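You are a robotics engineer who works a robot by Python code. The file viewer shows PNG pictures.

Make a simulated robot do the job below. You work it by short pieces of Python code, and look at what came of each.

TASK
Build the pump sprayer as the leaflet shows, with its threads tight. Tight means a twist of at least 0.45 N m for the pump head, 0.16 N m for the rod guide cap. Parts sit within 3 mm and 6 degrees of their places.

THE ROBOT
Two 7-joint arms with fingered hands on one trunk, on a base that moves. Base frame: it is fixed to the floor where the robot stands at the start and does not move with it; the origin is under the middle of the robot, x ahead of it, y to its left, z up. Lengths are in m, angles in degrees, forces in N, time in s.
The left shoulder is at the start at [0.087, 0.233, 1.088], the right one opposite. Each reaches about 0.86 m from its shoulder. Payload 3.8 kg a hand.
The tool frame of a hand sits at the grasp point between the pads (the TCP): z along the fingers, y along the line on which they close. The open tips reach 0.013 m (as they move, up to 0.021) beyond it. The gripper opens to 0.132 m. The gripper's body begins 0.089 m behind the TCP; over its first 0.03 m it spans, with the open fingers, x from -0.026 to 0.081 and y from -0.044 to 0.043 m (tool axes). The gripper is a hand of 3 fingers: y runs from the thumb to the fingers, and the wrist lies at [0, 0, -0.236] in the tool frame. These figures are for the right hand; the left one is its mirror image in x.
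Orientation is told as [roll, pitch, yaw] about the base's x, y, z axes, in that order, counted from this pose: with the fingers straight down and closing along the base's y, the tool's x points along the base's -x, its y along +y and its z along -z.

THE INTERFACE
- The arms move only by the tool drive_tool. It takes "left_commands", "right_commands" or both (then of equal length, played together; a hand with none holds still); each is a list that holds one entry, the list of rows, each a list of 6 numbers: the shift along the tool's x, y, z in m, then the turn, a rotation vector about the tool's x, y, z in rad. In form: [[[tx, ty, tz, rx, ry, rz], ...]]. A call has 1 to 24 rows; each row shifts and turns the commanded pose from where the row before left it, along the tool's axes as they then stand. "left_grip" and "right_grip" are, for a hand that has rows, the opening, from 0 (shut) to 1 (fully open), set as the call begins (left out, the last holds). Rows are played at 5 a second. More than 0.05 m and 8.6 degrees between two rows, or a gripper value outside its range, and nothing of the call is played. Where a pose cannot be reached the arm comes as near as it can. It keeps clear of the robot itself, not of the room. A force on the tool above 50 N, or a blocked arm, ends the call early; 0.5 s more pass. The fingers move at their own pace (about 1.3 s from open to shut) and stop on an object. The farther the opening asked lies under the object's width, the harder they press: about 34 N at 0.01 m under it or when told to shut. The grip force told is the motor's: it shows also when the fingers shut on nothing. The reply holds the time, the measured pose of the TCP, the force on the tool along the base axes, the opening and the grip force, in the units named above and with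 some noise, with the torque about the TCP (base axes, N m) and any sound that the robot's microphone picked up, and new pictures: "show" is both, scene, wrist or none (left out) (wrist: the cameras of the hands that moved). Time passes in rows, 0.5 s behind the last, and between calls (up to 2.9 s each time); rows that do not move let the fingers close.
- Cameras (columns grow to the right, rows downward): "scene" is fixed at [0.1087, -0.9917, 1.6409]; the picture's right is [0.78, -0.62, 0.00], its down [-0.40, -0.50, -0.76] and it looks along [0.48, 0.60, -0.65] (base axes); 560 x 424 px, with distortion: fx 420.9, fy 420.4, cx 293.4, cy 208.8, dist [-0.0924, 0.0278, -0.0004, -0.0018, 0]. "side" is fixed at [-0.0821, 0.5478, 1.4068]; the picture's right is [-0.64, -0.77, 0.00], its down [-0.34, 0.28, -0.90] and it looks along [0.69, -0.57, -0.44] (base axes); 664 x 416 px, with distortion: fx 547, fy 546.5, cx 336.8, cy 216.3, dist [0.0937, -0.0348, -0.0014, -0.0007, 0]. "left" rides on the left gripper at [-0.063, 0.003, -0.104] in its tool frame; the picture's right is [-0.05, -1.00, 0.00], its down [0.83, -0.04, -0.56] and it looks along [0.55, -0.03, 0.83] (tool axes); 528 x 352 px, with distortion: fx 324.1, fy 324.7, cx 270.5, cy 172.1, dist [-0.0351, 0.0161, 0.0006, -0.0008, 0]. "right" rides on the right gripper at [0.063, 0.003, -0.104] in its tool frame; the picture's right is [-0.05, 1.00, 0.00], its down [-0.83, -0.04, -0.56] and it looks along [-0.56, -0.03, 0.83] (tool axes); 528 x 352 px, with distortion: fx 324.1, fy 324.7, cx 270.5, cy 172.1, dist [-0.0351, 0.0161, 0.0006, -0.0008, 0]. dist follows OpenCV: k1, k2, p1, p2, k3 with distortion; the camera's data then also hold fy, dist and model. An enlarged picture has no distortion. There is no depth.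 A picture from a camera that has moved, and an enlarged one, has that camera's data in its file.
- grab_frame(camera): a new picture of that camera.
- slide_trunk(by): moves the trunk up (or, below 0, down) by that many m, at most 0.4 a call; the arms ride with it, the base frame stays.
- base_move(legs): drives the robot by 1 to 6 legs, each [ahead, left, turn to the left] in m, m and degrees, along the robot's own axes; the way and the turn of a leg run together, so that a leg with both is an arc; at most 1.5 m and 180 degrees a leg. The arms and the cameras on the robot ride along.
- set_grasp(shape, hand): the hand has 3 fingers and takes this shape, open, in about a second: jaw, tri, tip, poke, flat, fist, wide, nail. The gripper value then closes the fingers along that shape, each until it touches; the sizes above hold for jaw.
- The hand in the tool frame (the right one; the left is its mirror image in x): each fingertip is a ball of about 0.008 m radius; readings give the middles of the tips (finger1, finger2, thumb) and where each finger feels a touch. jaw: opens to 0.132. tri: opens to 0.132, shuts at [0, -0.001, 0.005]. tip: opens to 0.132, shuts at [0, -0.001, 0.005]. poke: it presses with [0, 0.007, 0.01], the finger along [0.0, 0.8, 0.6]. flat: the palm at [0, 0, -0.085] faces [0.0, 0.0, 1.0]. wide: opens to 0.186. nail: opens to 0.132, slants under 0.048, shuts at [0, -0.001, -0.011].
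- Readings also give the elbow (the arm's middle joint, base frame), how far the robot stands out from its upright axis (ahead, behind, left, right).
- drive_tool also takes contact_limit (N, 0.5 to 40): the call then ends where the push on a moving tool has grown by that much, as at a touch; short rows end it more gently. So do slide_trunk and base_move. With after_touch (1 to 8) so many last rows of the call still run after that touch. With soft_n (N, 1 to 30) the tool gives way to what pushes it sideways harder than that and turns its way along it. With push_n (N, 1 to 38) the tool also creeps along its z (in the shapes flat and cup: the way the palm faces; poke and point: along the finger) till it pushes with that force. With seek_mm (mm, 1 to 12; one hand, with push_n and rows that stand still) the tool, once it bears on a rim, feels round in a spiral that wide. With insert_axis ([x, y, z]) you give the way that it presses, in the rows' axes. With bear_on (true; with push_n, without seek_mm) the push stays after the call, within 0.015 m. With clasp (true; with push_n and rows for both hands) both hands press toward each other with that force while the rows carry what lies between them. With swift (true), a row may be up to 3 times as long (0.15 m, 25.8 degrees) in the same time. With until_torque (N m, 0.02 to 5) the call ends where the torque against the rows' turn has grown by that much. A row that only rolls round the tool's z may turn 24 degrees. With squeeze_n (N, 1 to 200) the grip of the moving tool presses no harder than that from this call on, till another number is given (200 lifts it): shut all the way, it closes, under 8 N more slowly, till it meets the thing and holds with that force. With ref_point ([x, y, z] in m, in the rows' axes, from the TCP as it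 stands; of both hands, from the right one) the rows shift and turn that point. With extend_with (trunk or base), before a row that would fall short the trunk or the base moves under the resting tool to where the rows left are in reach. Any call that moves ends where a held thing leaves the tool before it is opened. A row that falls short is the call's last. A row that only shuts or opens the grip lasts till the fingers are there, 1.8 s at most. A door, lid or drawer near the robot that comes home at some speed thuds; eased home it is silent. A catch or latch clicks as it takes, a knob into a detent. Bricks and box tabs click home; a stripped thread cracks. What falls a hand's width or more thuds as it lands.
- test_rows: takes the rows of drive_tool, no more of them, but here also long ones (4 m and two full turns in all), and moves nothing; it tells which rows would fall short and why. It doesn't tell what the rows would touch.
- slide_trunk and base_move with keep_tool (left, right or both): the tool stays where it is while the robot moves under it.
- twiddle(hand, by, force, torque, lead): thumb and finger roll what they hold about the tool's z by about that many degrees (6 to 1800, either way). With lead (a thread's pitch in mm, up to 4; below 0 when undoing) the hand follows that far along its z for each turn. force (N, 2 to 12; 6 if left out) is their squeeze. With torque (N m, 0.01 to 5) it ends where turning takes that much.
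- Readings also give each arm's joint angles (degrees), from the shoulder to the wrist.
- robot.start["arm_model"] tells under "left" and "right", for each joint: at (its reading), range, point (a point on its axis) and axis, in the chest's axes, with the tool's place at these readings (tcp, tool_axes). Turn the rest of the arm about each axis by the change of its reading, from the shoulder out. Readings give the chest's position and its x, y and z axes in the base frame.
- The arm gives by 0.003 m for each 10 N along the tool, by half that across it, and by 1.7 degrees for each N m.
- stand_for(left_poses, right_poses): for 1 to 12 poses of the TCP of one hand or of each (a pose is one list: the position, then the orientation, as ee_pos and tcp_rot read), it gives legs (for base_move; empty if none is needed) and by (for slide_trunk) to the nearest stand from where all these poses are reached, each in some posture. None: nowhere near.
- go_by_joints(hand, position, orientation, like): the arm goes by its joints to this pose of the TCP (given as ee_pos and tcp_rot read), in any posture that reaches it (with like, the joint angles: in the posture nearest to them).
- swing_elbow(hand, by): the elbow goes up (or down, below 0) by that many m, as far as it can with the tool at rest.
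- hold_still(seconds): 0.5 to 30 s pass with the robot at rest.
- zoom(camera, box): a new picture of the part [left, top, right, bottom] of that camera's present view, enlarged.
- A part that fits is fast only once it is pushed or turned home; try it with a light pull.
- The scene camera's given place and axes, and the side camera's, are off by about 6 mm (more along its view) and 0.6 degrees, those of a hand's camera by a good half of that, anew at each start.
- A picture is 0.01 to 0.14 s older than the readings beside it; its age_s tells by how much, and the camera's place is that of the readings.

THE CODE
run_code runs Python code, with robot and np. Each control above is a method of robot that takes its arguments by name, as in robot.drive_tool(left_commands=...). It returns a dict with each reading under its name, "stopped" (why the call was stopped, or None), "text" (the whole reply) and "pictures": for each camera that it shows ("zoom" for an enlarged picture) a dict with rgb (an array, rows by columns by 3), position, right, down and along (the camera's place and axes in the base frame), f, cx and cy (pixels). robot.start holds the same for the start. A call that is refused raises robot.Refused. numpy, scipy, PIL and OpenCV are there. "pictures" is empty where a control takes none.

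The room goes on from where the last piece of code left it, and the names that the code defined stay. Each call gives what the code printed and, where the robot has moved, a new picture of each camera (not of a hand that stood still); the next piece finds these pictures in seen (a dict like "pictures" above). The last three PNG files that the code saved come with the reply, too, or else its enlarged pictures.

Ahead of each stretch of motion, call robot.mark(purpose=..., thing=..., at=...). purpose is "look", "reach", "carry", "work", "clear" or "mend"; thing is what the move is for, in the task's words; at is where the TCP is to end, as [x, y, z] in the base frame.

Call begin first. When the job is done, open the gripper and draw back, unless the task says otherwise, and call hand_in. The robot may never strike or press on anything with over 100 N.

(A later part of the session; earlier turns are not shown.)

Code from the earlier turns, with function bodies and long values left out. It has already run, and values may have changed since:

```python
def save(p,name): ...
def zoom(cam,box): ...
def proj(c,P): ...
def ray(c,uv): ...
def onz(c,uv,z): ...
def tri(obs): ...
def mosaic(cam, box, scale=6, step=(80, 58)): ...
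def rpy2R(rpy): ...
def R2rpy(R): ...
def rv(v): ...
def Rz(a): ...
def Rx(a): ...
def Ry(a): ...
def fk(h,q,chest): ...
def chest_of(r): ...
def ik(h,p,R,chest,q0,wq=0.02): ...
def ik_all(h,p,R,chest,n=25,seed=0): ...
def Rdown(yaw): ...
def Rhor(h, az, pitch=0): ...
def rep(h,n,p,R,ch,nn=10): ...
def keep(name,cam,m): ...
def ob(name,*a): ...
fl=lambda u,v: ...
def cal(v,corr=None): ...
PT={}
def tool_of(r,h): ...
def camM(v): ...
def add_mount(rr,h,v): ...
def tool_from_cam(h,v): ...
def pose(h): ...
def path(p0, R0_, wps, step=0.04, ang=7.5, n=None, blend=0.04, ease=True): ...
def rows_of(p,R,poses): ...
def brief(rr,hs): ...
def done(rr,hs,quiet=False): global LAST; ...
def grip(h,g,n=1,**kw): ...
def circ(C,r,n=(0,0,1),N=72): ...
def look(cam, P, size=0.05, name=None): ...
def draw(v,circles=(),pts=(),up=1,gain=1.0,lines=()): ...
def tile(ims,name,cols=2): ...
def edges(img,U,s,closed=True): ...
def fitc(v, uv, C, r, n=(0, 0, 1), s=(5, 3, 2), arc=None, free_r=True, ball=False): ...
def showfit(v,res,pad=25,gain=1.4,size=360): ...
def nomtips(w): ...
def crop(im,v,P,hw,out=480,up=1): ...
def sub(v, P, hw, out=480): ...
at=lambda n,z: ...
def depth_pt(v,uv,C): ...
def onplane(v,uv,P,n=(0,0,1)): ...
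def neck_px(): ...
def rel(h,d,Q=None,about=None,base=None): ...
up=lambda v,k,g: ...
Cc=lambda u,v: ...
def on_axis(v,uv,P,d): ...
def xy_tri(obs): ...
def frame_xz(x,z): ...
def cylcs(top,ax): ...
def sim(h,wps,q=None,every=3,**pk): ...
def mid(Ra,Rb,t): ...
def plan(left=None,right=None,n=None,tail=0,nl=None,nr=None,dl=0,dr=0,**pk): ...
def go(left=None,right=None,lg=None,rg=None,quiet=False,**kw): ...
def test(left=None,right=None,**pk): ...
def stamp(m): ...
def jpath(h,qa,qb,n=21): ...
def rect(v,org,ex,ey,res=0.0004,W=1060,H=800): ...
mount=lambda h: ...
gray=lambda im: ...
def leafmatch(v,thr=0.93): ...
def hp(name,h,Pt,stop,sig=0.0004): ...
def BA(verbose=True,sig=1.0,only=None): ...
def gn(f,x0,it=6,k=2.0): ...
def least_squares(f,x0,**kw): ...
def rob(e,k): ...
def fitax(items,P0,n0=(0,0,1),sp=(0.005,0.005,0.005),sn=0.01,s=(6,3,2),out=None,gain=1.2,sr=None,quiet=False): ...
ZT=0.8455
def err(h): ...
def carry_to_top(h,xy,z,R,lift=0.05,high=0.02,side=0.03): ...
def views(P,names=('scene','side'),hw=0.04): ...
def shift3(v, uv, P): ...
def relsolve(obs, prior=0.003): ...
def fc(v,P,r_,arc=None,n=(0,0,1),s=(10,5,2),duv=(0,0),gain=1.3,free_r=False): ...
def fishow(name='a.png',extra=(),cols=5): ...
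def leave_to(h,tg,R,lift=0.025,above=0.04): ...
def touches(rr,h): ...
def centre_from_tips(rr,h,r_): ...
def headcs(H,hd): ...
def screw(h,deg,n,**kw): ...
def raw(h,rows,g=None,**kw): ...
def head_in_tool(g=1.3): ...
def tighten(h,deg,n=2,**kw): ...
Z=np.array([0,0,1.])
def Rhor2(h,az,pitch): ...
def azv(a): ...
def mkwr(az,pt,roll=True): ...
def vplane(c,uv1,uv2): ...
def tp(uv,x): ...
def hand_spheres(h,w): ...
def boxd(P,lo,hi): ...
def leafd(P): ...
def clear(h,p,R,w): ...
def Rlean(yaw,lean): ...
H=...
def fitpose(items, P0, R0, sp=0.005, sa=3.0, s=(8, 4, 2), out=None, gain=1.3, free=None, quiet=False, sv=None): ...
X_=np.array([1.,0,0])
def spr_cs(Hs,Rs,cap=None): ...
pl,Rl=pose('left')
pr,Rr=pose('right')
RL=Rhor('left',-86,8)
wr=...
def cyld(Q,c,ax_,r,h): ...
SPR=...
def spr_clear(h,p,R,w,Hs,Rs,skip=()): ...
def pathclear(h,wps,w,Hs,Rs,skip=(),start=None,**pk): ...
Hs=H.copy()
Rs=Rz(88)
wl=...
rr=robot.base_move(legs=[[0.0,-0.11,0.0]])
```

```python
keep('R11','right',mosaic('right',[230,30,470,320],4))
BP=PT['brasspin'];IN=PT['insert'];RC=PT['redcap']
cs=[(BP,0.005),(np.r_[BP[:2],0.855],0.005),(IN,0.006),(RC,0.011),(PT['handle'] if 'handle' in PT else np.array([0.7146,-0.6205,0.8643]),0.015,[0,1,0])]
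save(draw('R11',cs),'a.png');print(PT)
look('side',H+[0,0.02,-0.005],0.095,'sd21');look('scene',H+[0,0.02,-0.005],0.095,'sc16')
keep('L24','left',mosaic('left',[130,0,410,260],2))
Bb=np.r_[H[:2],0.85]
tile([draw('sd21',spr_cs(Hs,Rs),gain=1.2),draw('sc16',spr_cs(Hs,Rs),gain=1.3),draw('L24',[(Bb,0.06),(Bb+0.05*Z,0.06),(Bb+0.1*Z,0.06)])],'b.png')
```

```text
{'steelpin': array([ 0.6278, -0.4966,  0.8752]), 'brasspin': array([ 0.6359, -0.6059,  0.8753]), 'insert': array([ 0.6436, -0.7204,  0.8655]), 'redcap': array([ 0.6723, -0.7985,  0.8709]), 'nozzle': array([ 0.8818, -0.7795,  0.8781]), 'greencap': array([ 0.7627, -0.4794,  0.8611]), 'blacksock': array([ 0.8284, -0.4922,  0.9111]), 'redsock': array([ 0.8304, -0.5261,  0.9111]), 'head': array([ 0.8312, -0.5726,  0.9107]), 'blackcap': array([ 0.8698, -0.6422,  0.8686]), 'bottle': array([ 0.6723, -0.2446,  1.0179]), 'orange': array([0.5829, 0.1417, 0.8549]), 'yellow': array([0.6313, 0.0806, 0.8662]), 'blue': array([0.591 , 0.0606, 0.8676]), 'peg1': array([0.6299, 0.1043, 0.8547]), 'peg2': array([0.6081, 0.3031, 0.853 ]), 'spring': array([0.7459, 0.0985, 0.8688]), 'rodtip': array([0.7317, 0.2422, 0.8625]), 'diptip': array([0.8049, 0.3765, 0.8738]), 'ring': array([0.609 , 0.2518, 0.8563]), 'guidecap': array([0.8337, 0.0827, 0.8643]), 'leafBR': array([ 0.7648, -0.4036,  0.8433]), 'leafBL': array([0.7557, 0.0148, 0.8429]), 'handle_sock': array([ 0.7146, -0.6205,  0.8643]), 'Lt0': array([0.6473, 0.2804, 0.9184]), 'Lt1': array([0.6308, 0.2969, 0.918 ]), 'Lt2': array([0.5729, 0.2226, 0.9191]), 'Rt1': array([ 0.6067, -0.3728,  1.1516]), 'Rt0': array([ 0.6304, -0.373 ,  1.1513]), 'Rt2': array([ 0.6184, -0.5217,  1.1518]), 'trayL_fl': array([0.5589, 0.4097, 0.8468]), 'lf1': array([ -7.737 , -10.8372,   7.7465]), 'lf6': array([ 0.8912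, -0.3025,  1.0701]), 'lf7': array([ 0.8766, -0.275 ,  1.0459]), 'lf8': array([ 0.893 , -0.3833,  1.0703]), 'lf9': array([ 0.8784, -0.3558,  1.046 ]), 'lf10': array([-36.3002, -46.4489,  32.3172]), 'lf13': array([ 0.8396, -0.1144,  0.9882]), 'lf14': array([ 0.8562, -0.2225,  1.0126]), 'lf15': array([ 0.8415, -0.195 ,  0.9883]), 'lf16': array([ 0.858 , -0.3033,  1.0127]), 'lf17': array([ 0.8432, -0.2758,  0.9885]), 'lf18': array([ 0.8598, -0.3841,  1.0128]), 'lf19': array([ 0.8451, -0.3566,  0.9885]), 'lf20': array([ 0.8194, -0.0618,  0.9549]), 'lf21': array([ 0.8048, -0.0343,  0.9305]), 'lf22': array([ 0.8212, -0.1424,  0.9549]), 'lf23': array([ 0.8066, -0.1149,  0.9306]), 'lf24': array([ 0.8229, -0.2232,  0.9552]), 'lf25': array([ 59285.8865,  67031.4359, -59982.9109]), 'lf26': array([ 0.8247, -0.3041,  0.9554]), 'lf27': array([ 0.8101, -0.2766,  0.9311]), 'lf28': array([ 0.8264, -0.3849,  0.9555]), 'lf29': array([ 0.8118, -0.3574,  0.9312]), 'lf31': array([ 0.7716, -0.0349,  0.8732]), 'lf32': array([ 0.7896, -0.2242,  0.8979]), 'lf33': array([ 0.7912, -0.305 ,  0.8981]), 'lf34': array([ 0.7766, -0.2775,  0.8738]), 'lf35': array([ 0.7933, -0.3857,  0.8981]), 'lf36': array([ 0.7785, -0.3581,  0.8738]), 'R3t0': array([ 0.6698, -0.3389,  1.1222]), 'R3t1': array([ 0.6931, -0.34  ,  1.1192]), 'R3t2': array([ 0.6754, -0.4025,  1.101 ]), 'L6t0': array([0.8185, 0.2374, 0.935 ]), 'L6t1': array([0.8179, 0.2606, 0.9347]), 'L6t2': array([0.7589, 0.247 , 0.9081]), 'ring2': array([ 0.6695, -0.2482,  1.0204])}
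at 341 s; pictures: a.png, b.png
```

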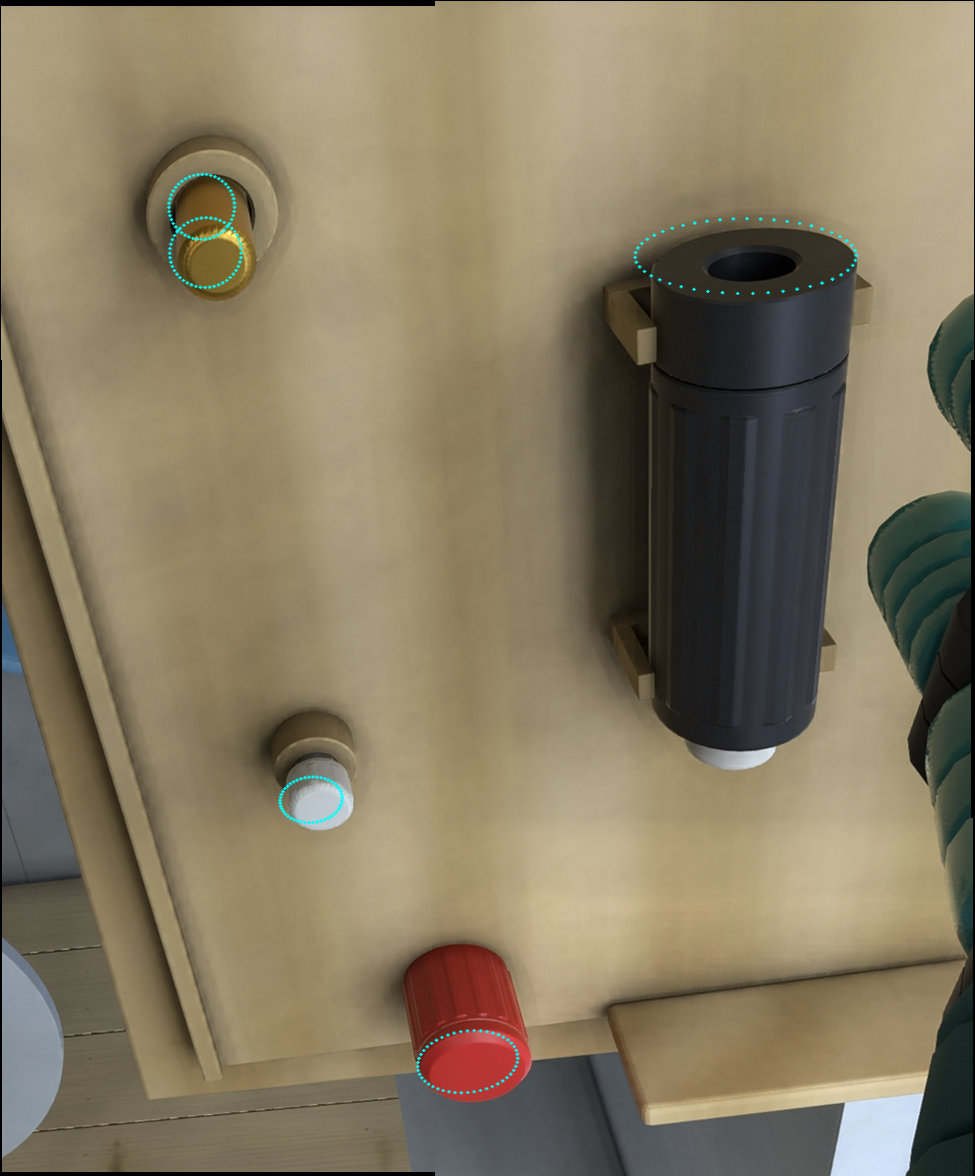

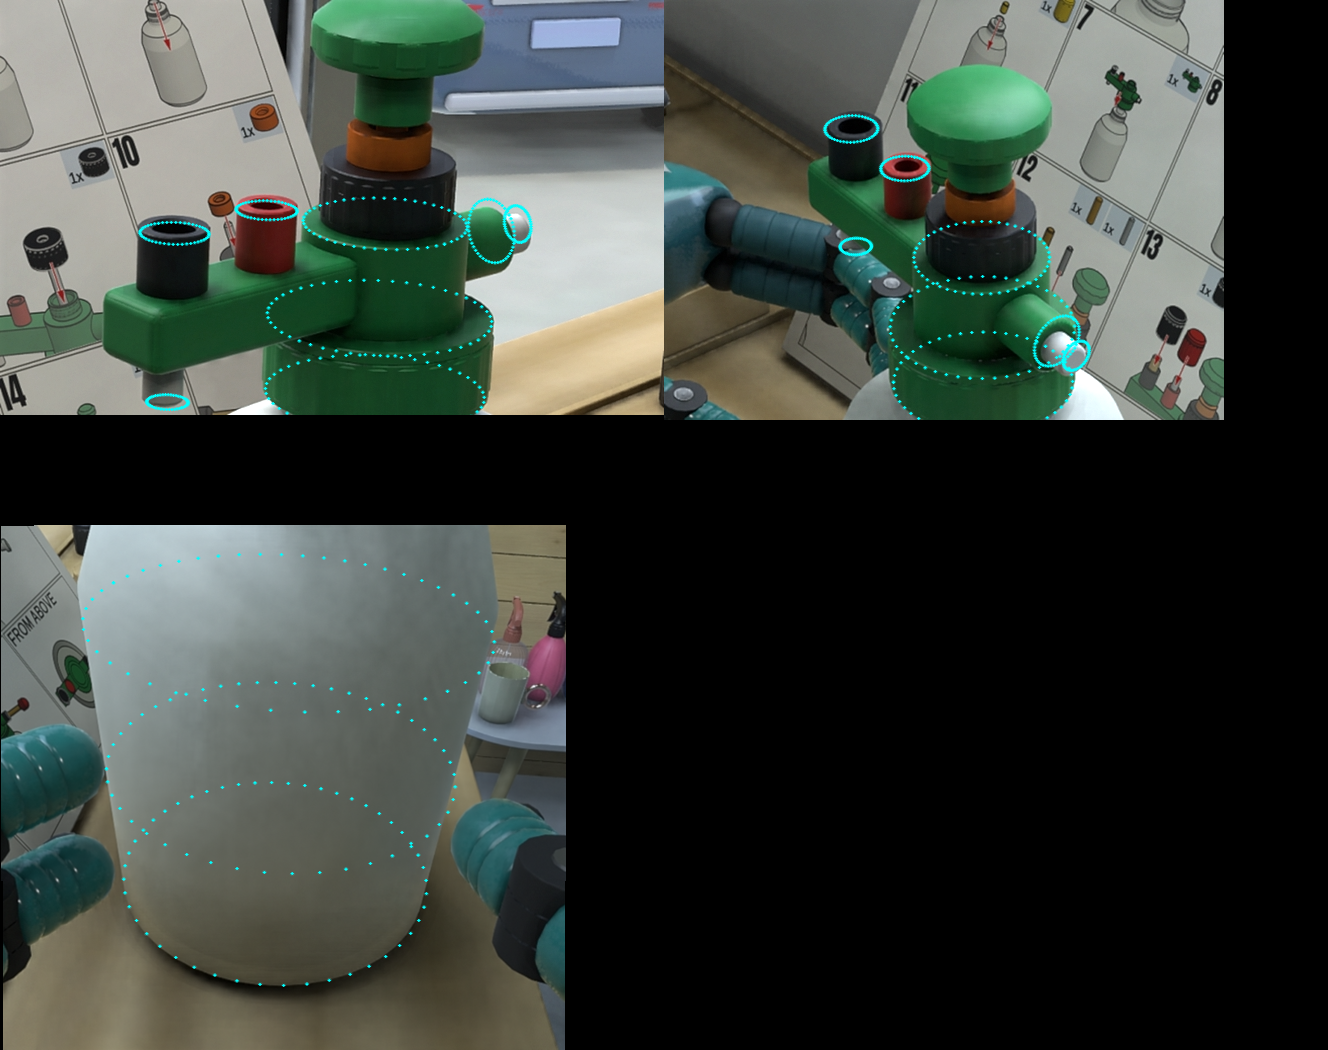

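```python
look('scene',BP,0.05,'scP');out=[]
BPr,_=fitax([('R11',0,0.0042,None)],BP+[0.0015,-0.001,0],sp=(0.004,0.004,0.0003),s=(8,4,2),out=out,sr=0.001)
RL=Rhor('left',-86,4);BL=np.array([0.6708,-0.2459,0.917])-0.003*RL[:,2]
pl,Rl=pose('left')
wl=[(BL-0.085*RL[:,2],RL),(BL,RL)]
pathclear('left',wl,0.132,Hs,Rs)
Rq=Rdown(-95);pin_t=np.array([0.0062,0.0,0.005])
tg=np.r_[BPr[:2],0.8685]-Rq@pin_t
wr=[(tg+[0,0,0.02],Rq)]
t=test(wl,wr,n=10)
rr=go(wl,wr,lg=1.0,rg=0.024/0.132,n=8,dl=2)
```

```text
fit [ 0.6369 -0.6073  0.8753] axis [-0.  0.  1.] tilt 0.0 err [1.09] ('dr', array([0.]))
left {'bottle': 1, 'sh1': 23, 'under': 15, 'arm': 19, 'th': 19}
10 rows; every row is in reach
left fingertips at the last pose, as now bent (base frame): [[0.711, -0.244, 0.929], [0.711, -0.242, 0.905], [0.628, -0.248, 0.917]]
right fingertips at the last pose, as now bent (base frame): [[0.71, -0.607, 0.889], [0.708, -0.631, 0.888], [0.56, -0.606, 0.891]]
t 343.7 stopped: None
  left p [ 0.6711 -0.2412  0.9176] rpy [ -0.2 -86.2 -85.7] F [-0.1, 0.0, 0.0] M [0.02, -0.01, 0.0] w 0.132 gf 0.0 q [47.9, 53.7, -24.2, 116.6, -56.5, 40.1, -152.5]
   tips [[-0.012, 0.0746, 0.0065], [0.0119, 0.0752, 0.006], [0.0001, -0.0757, 0.0042]]
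  right p [ 0.6344 -0.6133  0.8956] rpy [  0.1   0.1 -94.8] F [-0.1, 0.6, 0.3] M [-0.04, -0.02, 0.01] w 0.0222 gf 0.1 q [62.5, 99.0, -25.5, 121.4, 101.4, -92.1, 49.7]
   tips [[0.0117, 0.0142, 0.0032], [-0.0121, 0.0131, 0.0025], [0.0, -0.016, 0.0007]]
  | left joints allow a turn about the tool's z of: [30.0, -360.0]
  | right joints allow a turn about the tool's z of: [120.0, -220.0]
at 344 s; pictures: scene, right, left, side, 1623_zoom.png
```

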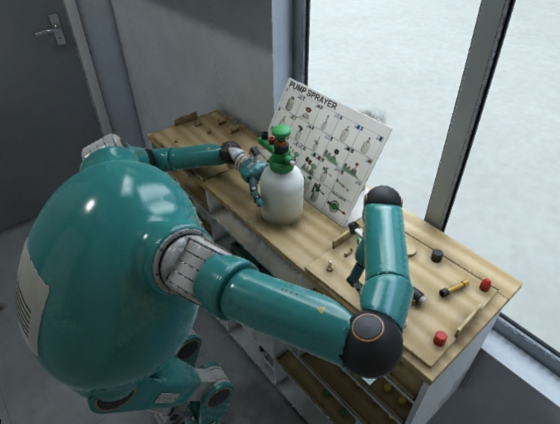

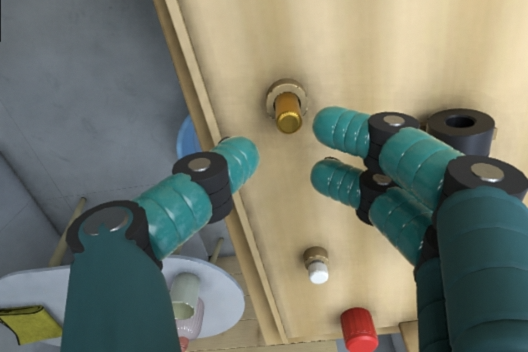

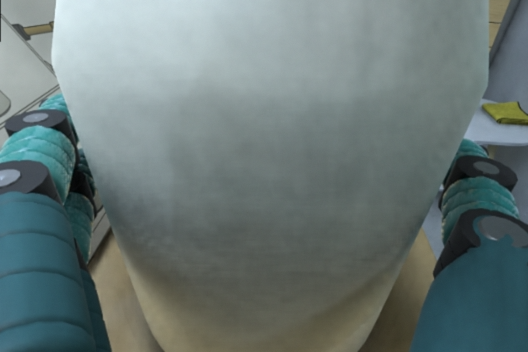

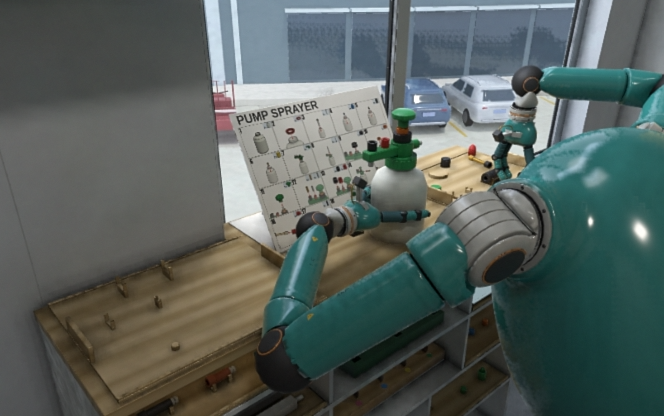

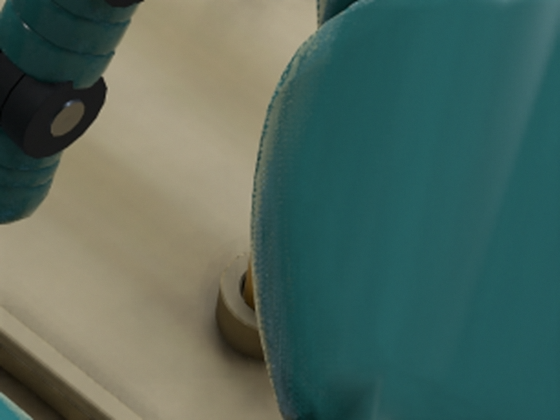

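```python
keep('R12','right',mosaic('right',[240,60,350,170],6))
out=[]
BPr,_=fitax([('R12',0,0.004,None),('R11',0,0.004,None)],BPr,sp=(0.004,0.004,0.002),s=(12,6,3),out=out,sr=0.001)
pr,Rr=pose('right')
cs=[(BPr,0.004),(BPr-0.0015*Z,0.0055),(np.r_[BPr[:2],0.8565],0.0095),(np.r_[BPr[:2],0.8565],0.0062),(np.r_[BPr[:2],ZT],0.0095)]
tile([draw('R12',cs)]+out,'a.png',3);print(Rr.T@(BPr-pr))
```

```text
fit [ 0.6367 -0.6055  0.8808] axis [-0.  0.  1.] tilt 0.0 err [1.24, 1.5] ('dr', array([0., 0.]))
[0.0079 0.0017 0.0148]
at 344 s; pictures: a.png
```

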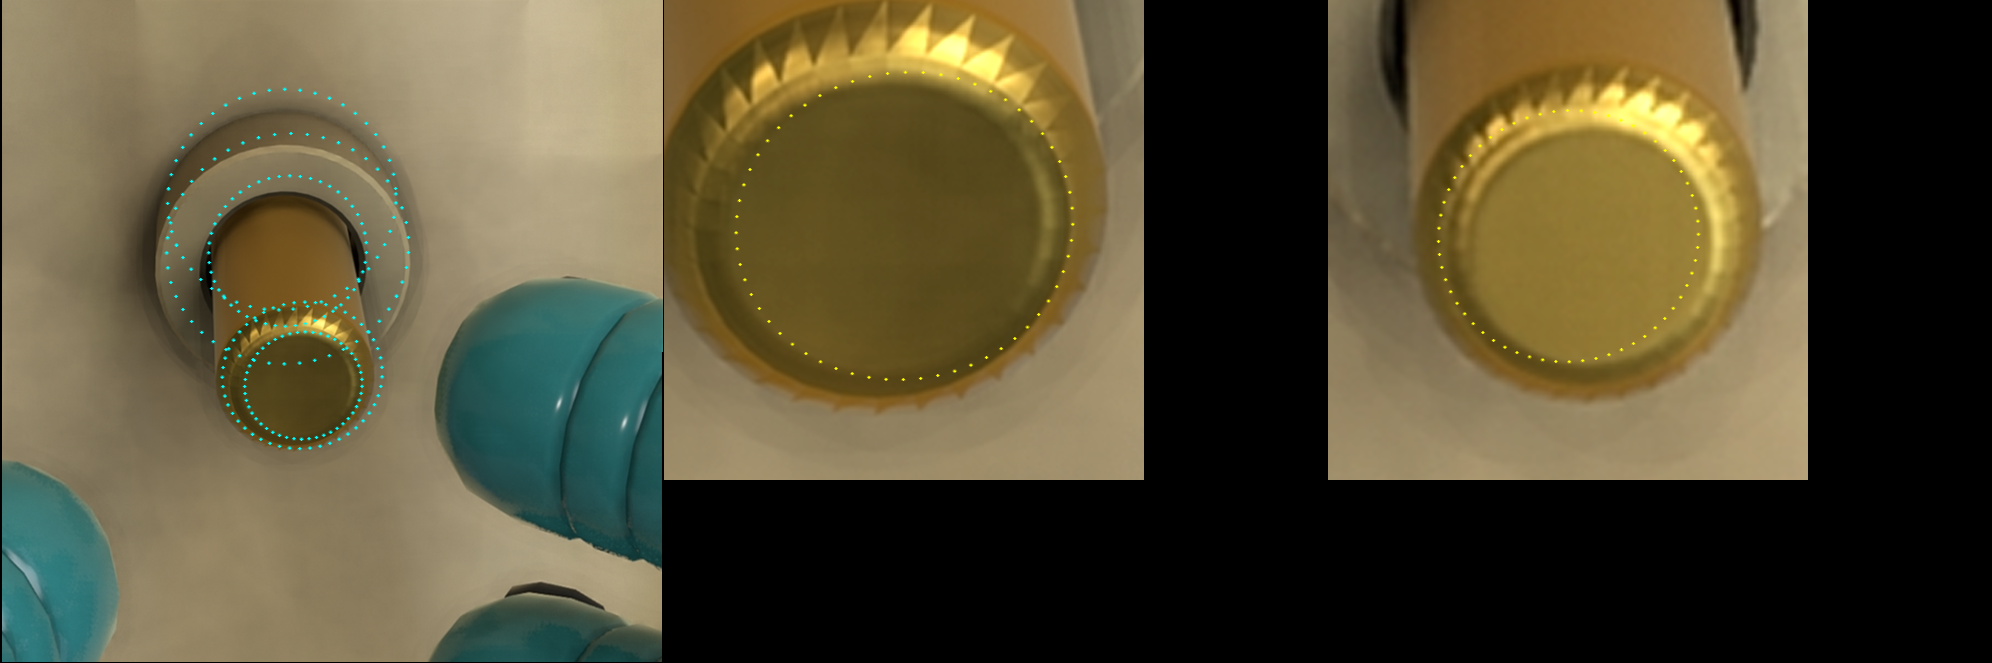

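```python
BPr=onplane('R12',(296,386),[0,0,0.8753]);print(BPr,Rr.T@(BPr-pr),onplane('R12',(283,263),[0,0,0.8555]))
rr=grip('left',0,squeeze_n=30)
pr2,_=pose('right');BPr=BPr+(pr2-pr)*0
tg=np.r_[BPr[:2],0.8685]-Rq@pin_t
rr=go(right=[(tg,Rq)],n=3)
keep('R12','right',mosaic('right',[210,90,350,200],6))
pr,Rr=pose('right');top=onplane('R12',proj(cal('R12'),BPr)[0],[0,0,0.8753])
cs=[(BPr,0.004),(np.r_[BPr[:2],0.8555],0.0105),(np.r_[BPr[:2],ZT],0.0105)]
save(draw('R12',cs),'a.png');print(Rr.T@(BPr-pr))
```

```text
[ 0.6362 -0.6081  0.8753] [0.0053 0.0014 0.0203] [ 0.6363 -0.6068  0.8555]
t 345.0 stopped: None
  left p [ 0.6707 -0.2407  0.9178] rpy [  0.4 -86.2 -86.4] F [-1.8, 0.1, 1.3] M [0.01, 0.0, 0.03] w 0.1154 gf 30.2 q [47.9, 53.7, -24.1, 116.6, -56.4, 40.2, -152.5]
   tips [[-0.0123, 0.0642, 0.0062], [0.0115, 0.0642, 0.0056], [0.0008, -0.0652, 0.0052]]
  | left_mean force: [-0.05, 0.16, 0.11]
  | left_touch: [[-0.0122, 0.0587, 0.0062], [0.0117, 0.0596, 0.0054], [0.0007, -0.0589, 0.0008]]
  | right_mean force: [-0.01, -0.26, 0.04]
  | left joints allow a turn about the tool's z of: [30.0, -360.0]
t 346.0 stopped: None
  right p [ 0.6357 -0.6129  0.8727] rpy [ -0.2  -0.3 -95.3] F [-0.1, -0.6, -0.5] M [-0.01, 0.03, 0.01] w 0.0239 gf 0.1 q [60.6, 97.5, -27.0, 121.6, 98.4, -90.4, 50.4]
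   tips [[0.0119, 0.0196, 0.0049], [-0.0117, 0.0207, 0.0051], [0.0, -0.0207, 0.0033]]
  | left_touch: [[-0.0121, 0.0587, 0.005], [0.0119, 0.0589, 0.0048], [0.0, -0.058, 0.0003]]
  | right joints allow a turn about the tool's z of: [120.0, -220.0]
[ 0.0048  0.     -0.0026]
at 346 s; pictures: scene, right, left, side, a.png
```

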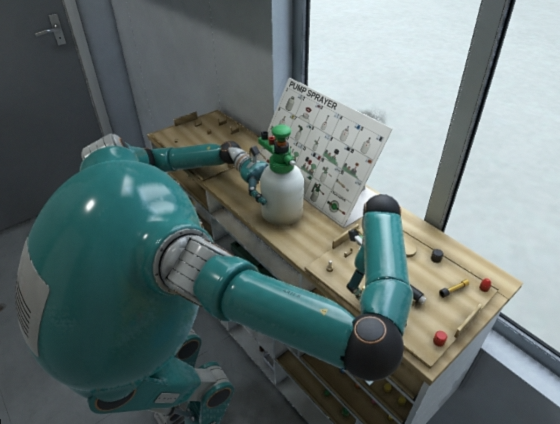

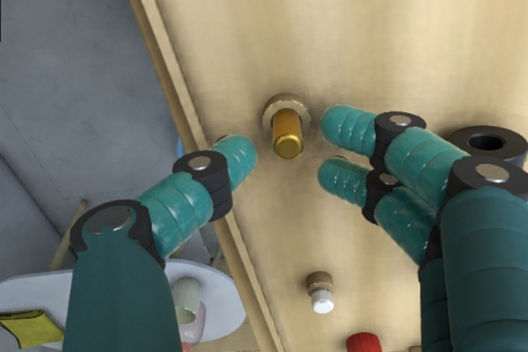

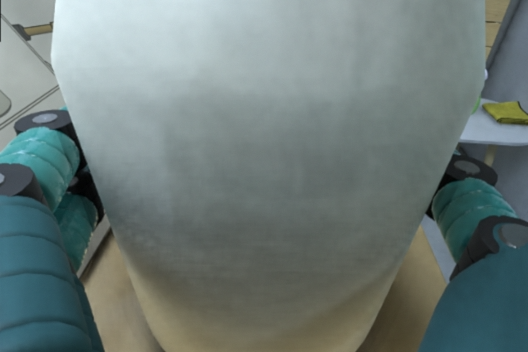

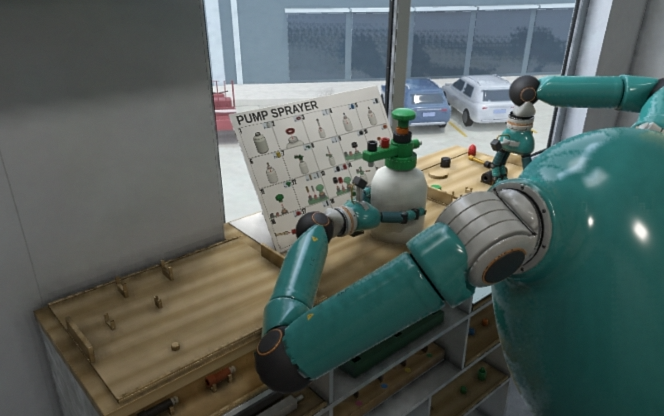

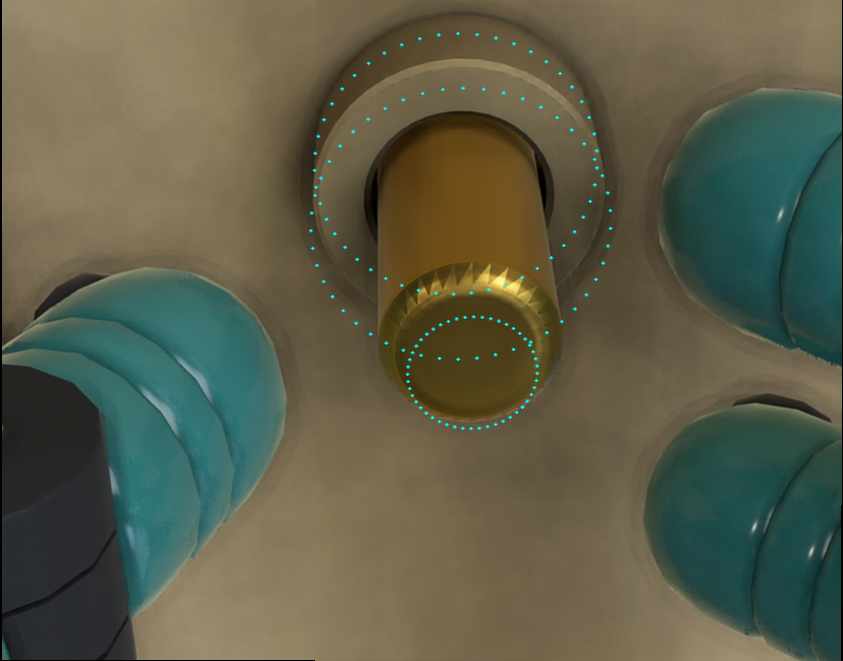

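```python
rr=grip('right',0,squeeze_n=5)
keep('R12','right',mosaic('right',[210,90,350,200],6));save(draw('R12'),'a.png')
```

```text
t 347.3 stopped: None
  right p [ 0.6358 -0.6127  0.8729] rpy [ -0.2  -0.3 -95.3] F [-0.6, 0.4, -0.1] M [0.0, 0.01, 0.0] w 0.0004 gf 5.0 q [60.6, 97.5, -27.0, 121.6, 98.4, -90.4, 50.5]
   tips [[0.0111, 0.013, 0.0056], [-0.0119, 0.0059, 0.0053], [-0.0007, -0.0081, 0.0034]]
  | left_mean force: [-0.7, -0.03, 0.03]
  | left_touch: [[-0.0123, 0.0592, 0.0058], [0.0112, 0.0594, 0.0049], [0.0002, -0.0588, -0.0011]]
  | right_mean force: [-0.15, 0.0, 0.2]
  | right_touch: [[0.0091, 0.0068, 0.0048], -, [0.004, -0.0035, 0.0053]]
  | right joints allow a turn about the tool's z of: [120.0, -220.0]
at 347 s; pictures: scene, right, side, a.png
```

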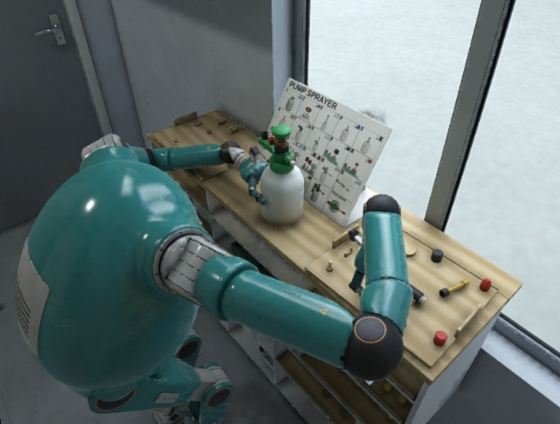

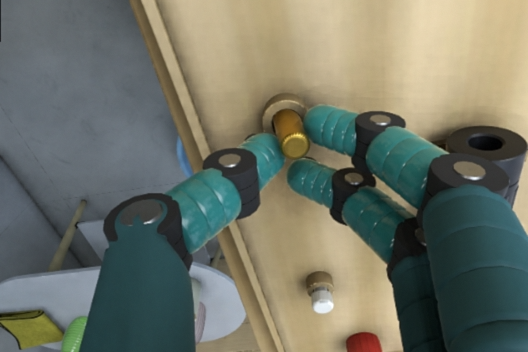

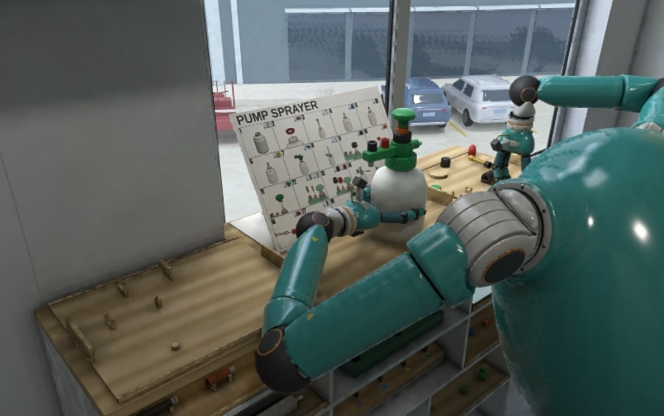

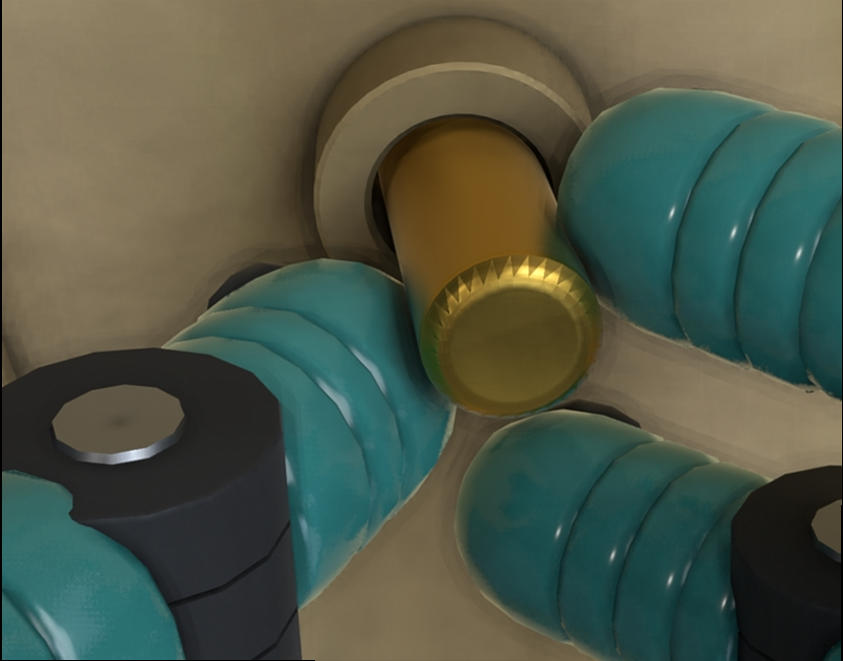

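```python
robot.mark(purpose='carry',thing='brass pin',at=[0.673,-0.171,1.08])
rr=raw('right',[[0,-0.002,-0.0005,0,0,0],[0,0,-0.005,0,0,0],[0,0,-0.008,0,0,0],[0,0,-0.008,0,0,0]])
keep('R12','right',mosaic('right',[210,70,350,200],6));pr,Rr=pose('right');look('side',pr,0.05,'sdP')
tile([draw('R12'),draw('sdP',gain=1.3)],'a.png')
```

```text
t 348.5 stopped: None
  right p [ 0.6339 -0.6127  0.895 ] rpy [ -0.1  -0.2 -95.3] F [-0.7, 0.2, 0.5] M [-0.01, 0.02, 0.01] w 0.0007 gf 5.4 q [62.6, 98.6, -25.4, 121.4, 101.0, -92.8, 50.5]
   tips [[0.0111, 0.013, 0.0056], [-0.0121, 0.0054, 0.0032], [-0.0007, -0.0068, 0.004]]
  | left_touch: [[-0.0123, 0.0593, 0.0062], [0.0114, 0.0585, 0.0053], [0.0001, -0.0589, 0.0]]
  | right_touch: [[0.0093, 0.0078, 0.0055], -, [0.0037, -0.0016, 0.0052]]
  | right joints allow a turn about the tool's z of: [120.0, -220.0]
at 349 s; pictures: scene, right, side, a.png
```

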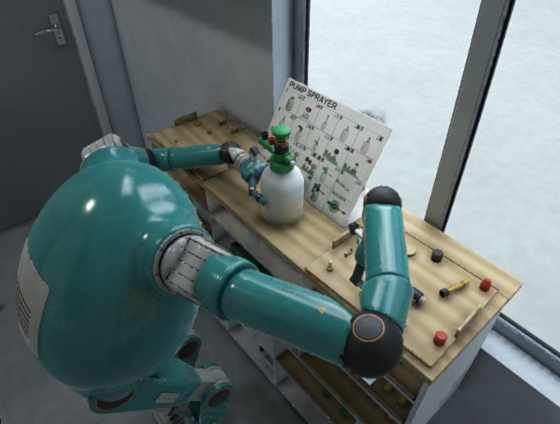

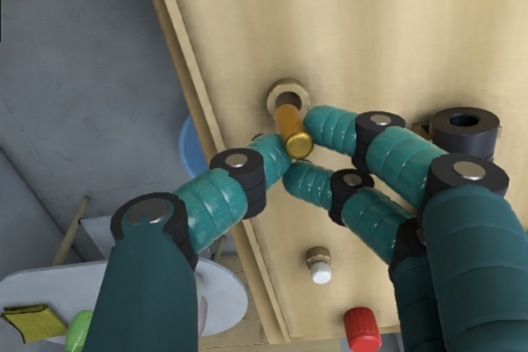

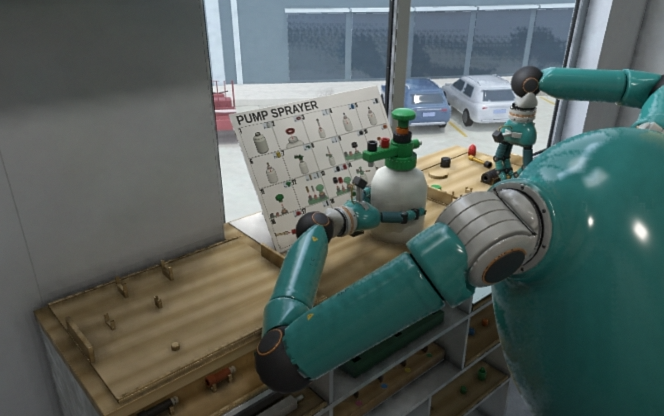

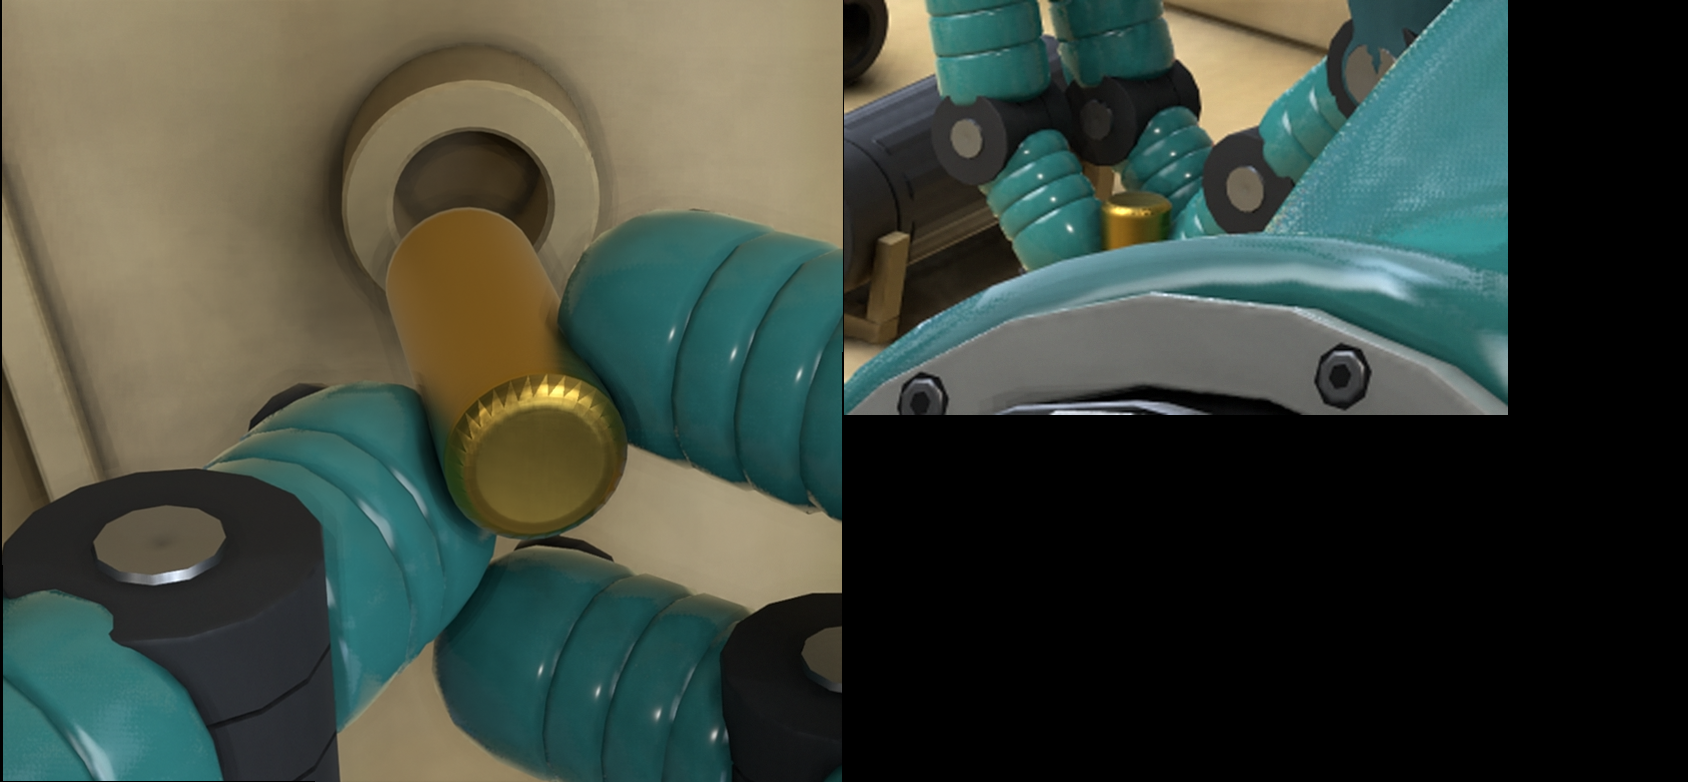

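```python
rr=robot.hold_still(seconds=1.0);done(rr,['right'])
keep('R13','right',mosaic('right',[210,70,350,200],6))
pr,Rr=pose('right')
def pin_fit(v,top_t,d_t,r_,L,p,R,out=None,fix=None):
    pass
tile([draw('R12'),draw('R13')],'a.png')
```

```text
t 349.5 stopped: None
  right p [ 0.6338 -0.6127  0.8946] rpy [ -0.2  -0.2 -95.3] F [0.8, 0.0, -0.1] M [-0.03, -0.03, 0.01] w 0.0007 gf 5.8 q [62.6, 98.5, -25.5, 121.4, 101.0, -92.9, 50.5]
   tips [[0.0111, 0.013, 0.0056], [-0.0121, 0.0054, 0.0032], [-0.0007, -0.0068, 0.004]]
  | left_mean force: [-1.05, 0.24, 0.13]
  | left_touch: [[-0.0124, 0.0589, 0.0056], [0.0124, 0.0591, 0.0048], [-0.0003, -0.0581, 0.0002]]
  | right_mean force: [-0.07, 0.08, -0.35]
  | right_touch: [[0.0091, 0.008, 0.0055], -, [0.0041, -0.0018, 0.0049]]
at 350 s; pictures: scene, side, a.png
```

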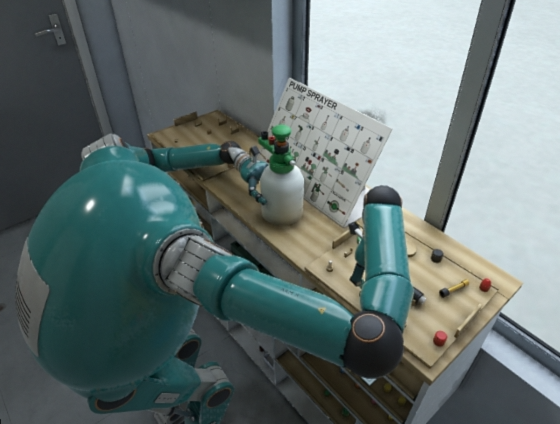

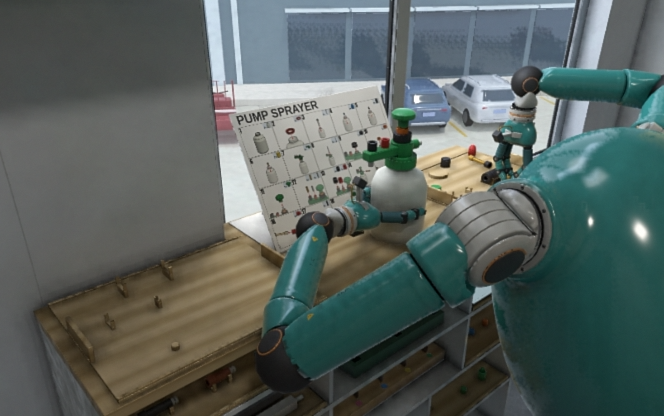

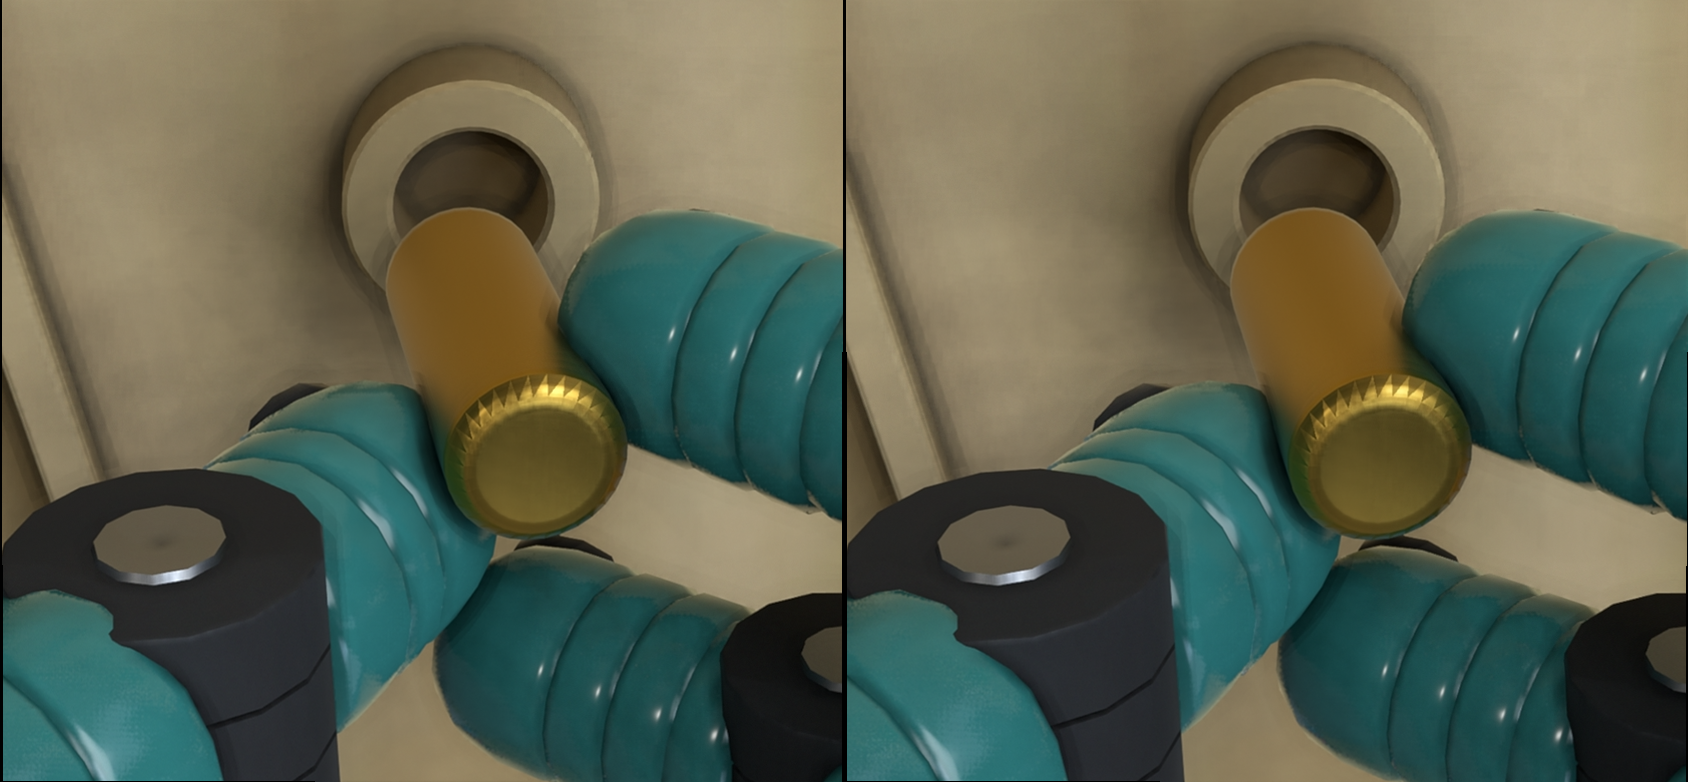

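```python
def tpt(v,uv,z,p,R): return R.T@(onplane(v,uv,p+R[:,2]*z,R[:,2])-p)
top_t=tpt('R13',(536,464),-0.0025,pr,Rr);bot_t=tpt('R13',(462,279),0.026,pr,Rr)
d_t=(bot_t-top_t)/np.linalg.norm(bot_t-top_t);print(top_t,bot_t,d_t,np.degrees(np.arccos(d_t[2])))
def align(R,d_t,d_w):
    a=R@d_t;d_w=np.array(d_w,float);v=np.cross(a,d_w);s=np.linalg.norm(v)
    return (rv(v/s*np.arctan2(s,a@d_w))@R) if s>1e-9 else R
end_t=top_t+0.030*d_t
SB=Hs+Rs@np.array([0.0807,0,0.0015]);SR=Hs+Rs@np.array([0.0466,0,0.0015])
Rp=align(Rdown(-95),d_t,-Z);tg=SB+[0,0,0.005]-Rp@end_t
print(R2rpy(Rp),tg)
wr=[(pr+[0,0.0,0.06],Rr),(np.array([0.615,-0.50,1.07]),mid(Rr,Rp,0.4)),(np.array([0.60,-0.30,1.135]),Rp),(np.array([0.615,-0.19,1.135]),Rp),(tg+[-0.008,0,0.014],Rp),(tg,Rp)]
pathclear('right',wr,0.008,Hs,Rs);sim('right',wr,every=4);t=test(right=wr)
```

```text
[ 0.0068  0.004  -0.0025] [0.0064 0.0006 0.026 ] [-0.0127 -0.1173  0.993 ] 6.776358561216822
[  6.7371   0.7298 -94.957 ] [ 0.6694 -0.1717  1.1009]
right {'knob': 17, 'red': 21, 'black': 18}
0 [ 0.634 -0.613  0.916] [ 65.  99. -24. 121. 103. -96.  50.] elbow [ 0.41 -0.8   1.12] wrist [ 0.63 -0.61  1.15] err 0.0
4 [ 0.621 -0.533  1.036] [ 100.   87.  -33.  120.  115. -114.   70.] elbow [ 0.48 -0.76  1.14] wrist [ 0.61 -0.53  1.27] err 0.0
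8 [ 0.607 -0.4    1.103] [ 129.   67.  -49.  114.  120. -114.   92.] elbow [ 0.56 -0.66  1.2 ] wrist [ 0.59 -0.4   1.34] err 0.0
12 [ 0.607 -0.252  1.135] [ 141.   42.  -56.   97.  115. -112.  100.] elbow [ 0.59 -0.52  1.25] wrist [ 0.58 -0.25  1.37] err 0.0
16 [ 0.669 -0.172  1.101] [ 141.   28.  -63.   77.  105. -108.   90.] elbow [ 0.6  -0.45  1.23] wrist [ 0.64 -0.17  1.34] err 0.0
17 rows; every row is in reach
right fingertips at the last pose, as now bent (base frame): [[0.684, -0.162, 1.096], [0.674, -0.185, 1.098], [0.663, -0.172, 1.096]]
at 350 s; pictures: scene, side
```

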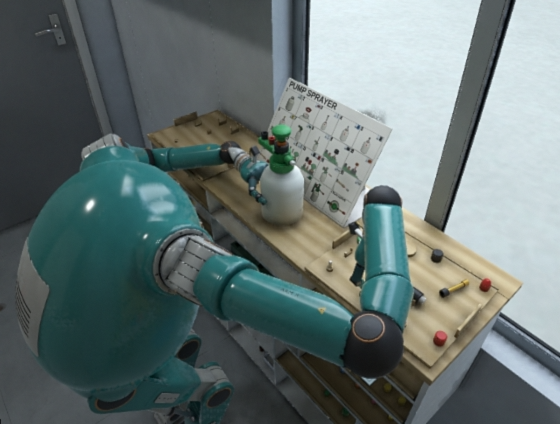

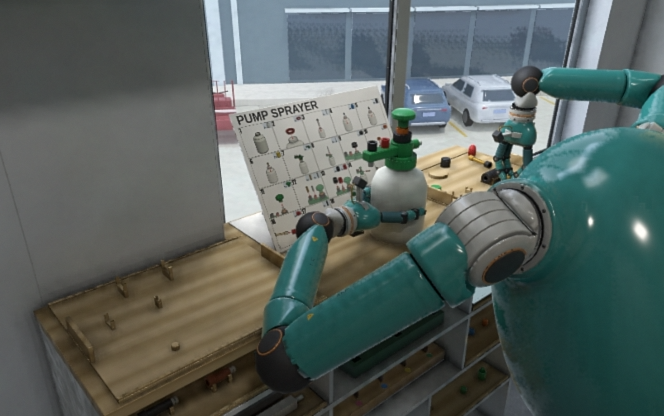

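```python
wr=[(pr+[0,0.0,0.05],Rr),(np.array([0.625,-0.50,1.06]),Rx(10)@mid(Rr,Rp,0.4)),(np.array([0.605,-0.31,1.125]),Rx(12)@Rp),(np.array([0.62,-0.19,1.125]),Rx(4)@Rp),(tg+[-0.008,0,0.014],Rp),(tg,Rp)]
pathclear('right',wr,0.008,Hs,Rs);t=test(right=wr)
if 'every row' in t['text']: rr=go(right=wr)
def pinviews(S_,r_,rs,L=0.030):
    pr,Rr=pose('right');E=pr+Rr@end_t;d=Rr@d_t;print('end',E,'off',((E-S_)*1000).round(1),'dir',d)
    look('side',S_+0.012*Z,0.045,'sdA');look('scene',S_+0.012*Z,0.045,'scA');keep('RA','right',mosaic('right',[225,50,345,180],6))
    cs=[(S_,rs[0]),(S_,rs[1]),(E-0.0015*d,r_,d),(E-(L-0.0015)*d,r_,d)]
    tile([draw('sdA',cs,up=1.2,gain=1.3),draw('RA',cs,gain=1.2),draw('scA',cs,up=1.2,gain=1.4)],'a.png')
pinviews(SB,0.0055,(0.0097,0.0069))
```

```text
right {'knob': 7, 'red': 21, 'black': 18}
16 rows; every row is in reach
right fingertips at the last pose, as now bent (base frame): [[0.685, -0.162, 1.096], [0.674, -0.185, 1.098], [0.664, -0.172, 1.096]]
t 353.2 stopped: None
  right p [ 0.6702 -0.174   1.0997] rpy [  6.8   0.6 -94.8] F [-0.7, -0.2, -0.4] M [0.01, 0.03, -0.04] w 0.0 gf 5.4 q [144.7, 29.8, -69.0, 76.8, 109.4, -104.5, 88.0]
   tips [[0.0118, 0.0131, 0.0049], [-0.0121, 0.0054, 0.0032], [0.0004, -0.0075, 0.0045]]
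  | left_touch: [[-0.0128, 0.0591, 0.0057], [0.0117, 0.0585, 0.0052], [-0.0006, -0.058, -0.0008]]
  | right_touch: [[0.0103, 0.0084, 0.0052], -, [0.0045, -0.0018, 0.0049]]
  | right joints allow a turn about the tool's z of: [100.0, -260.0]
end [ 0.6745 -0.1677  1.0727] off [ 0.9 -2.4  3.8] dir [ 0.0009 -0.0027 -1.    ]
at 353 s; pictures: scene, right, side, a.png
```

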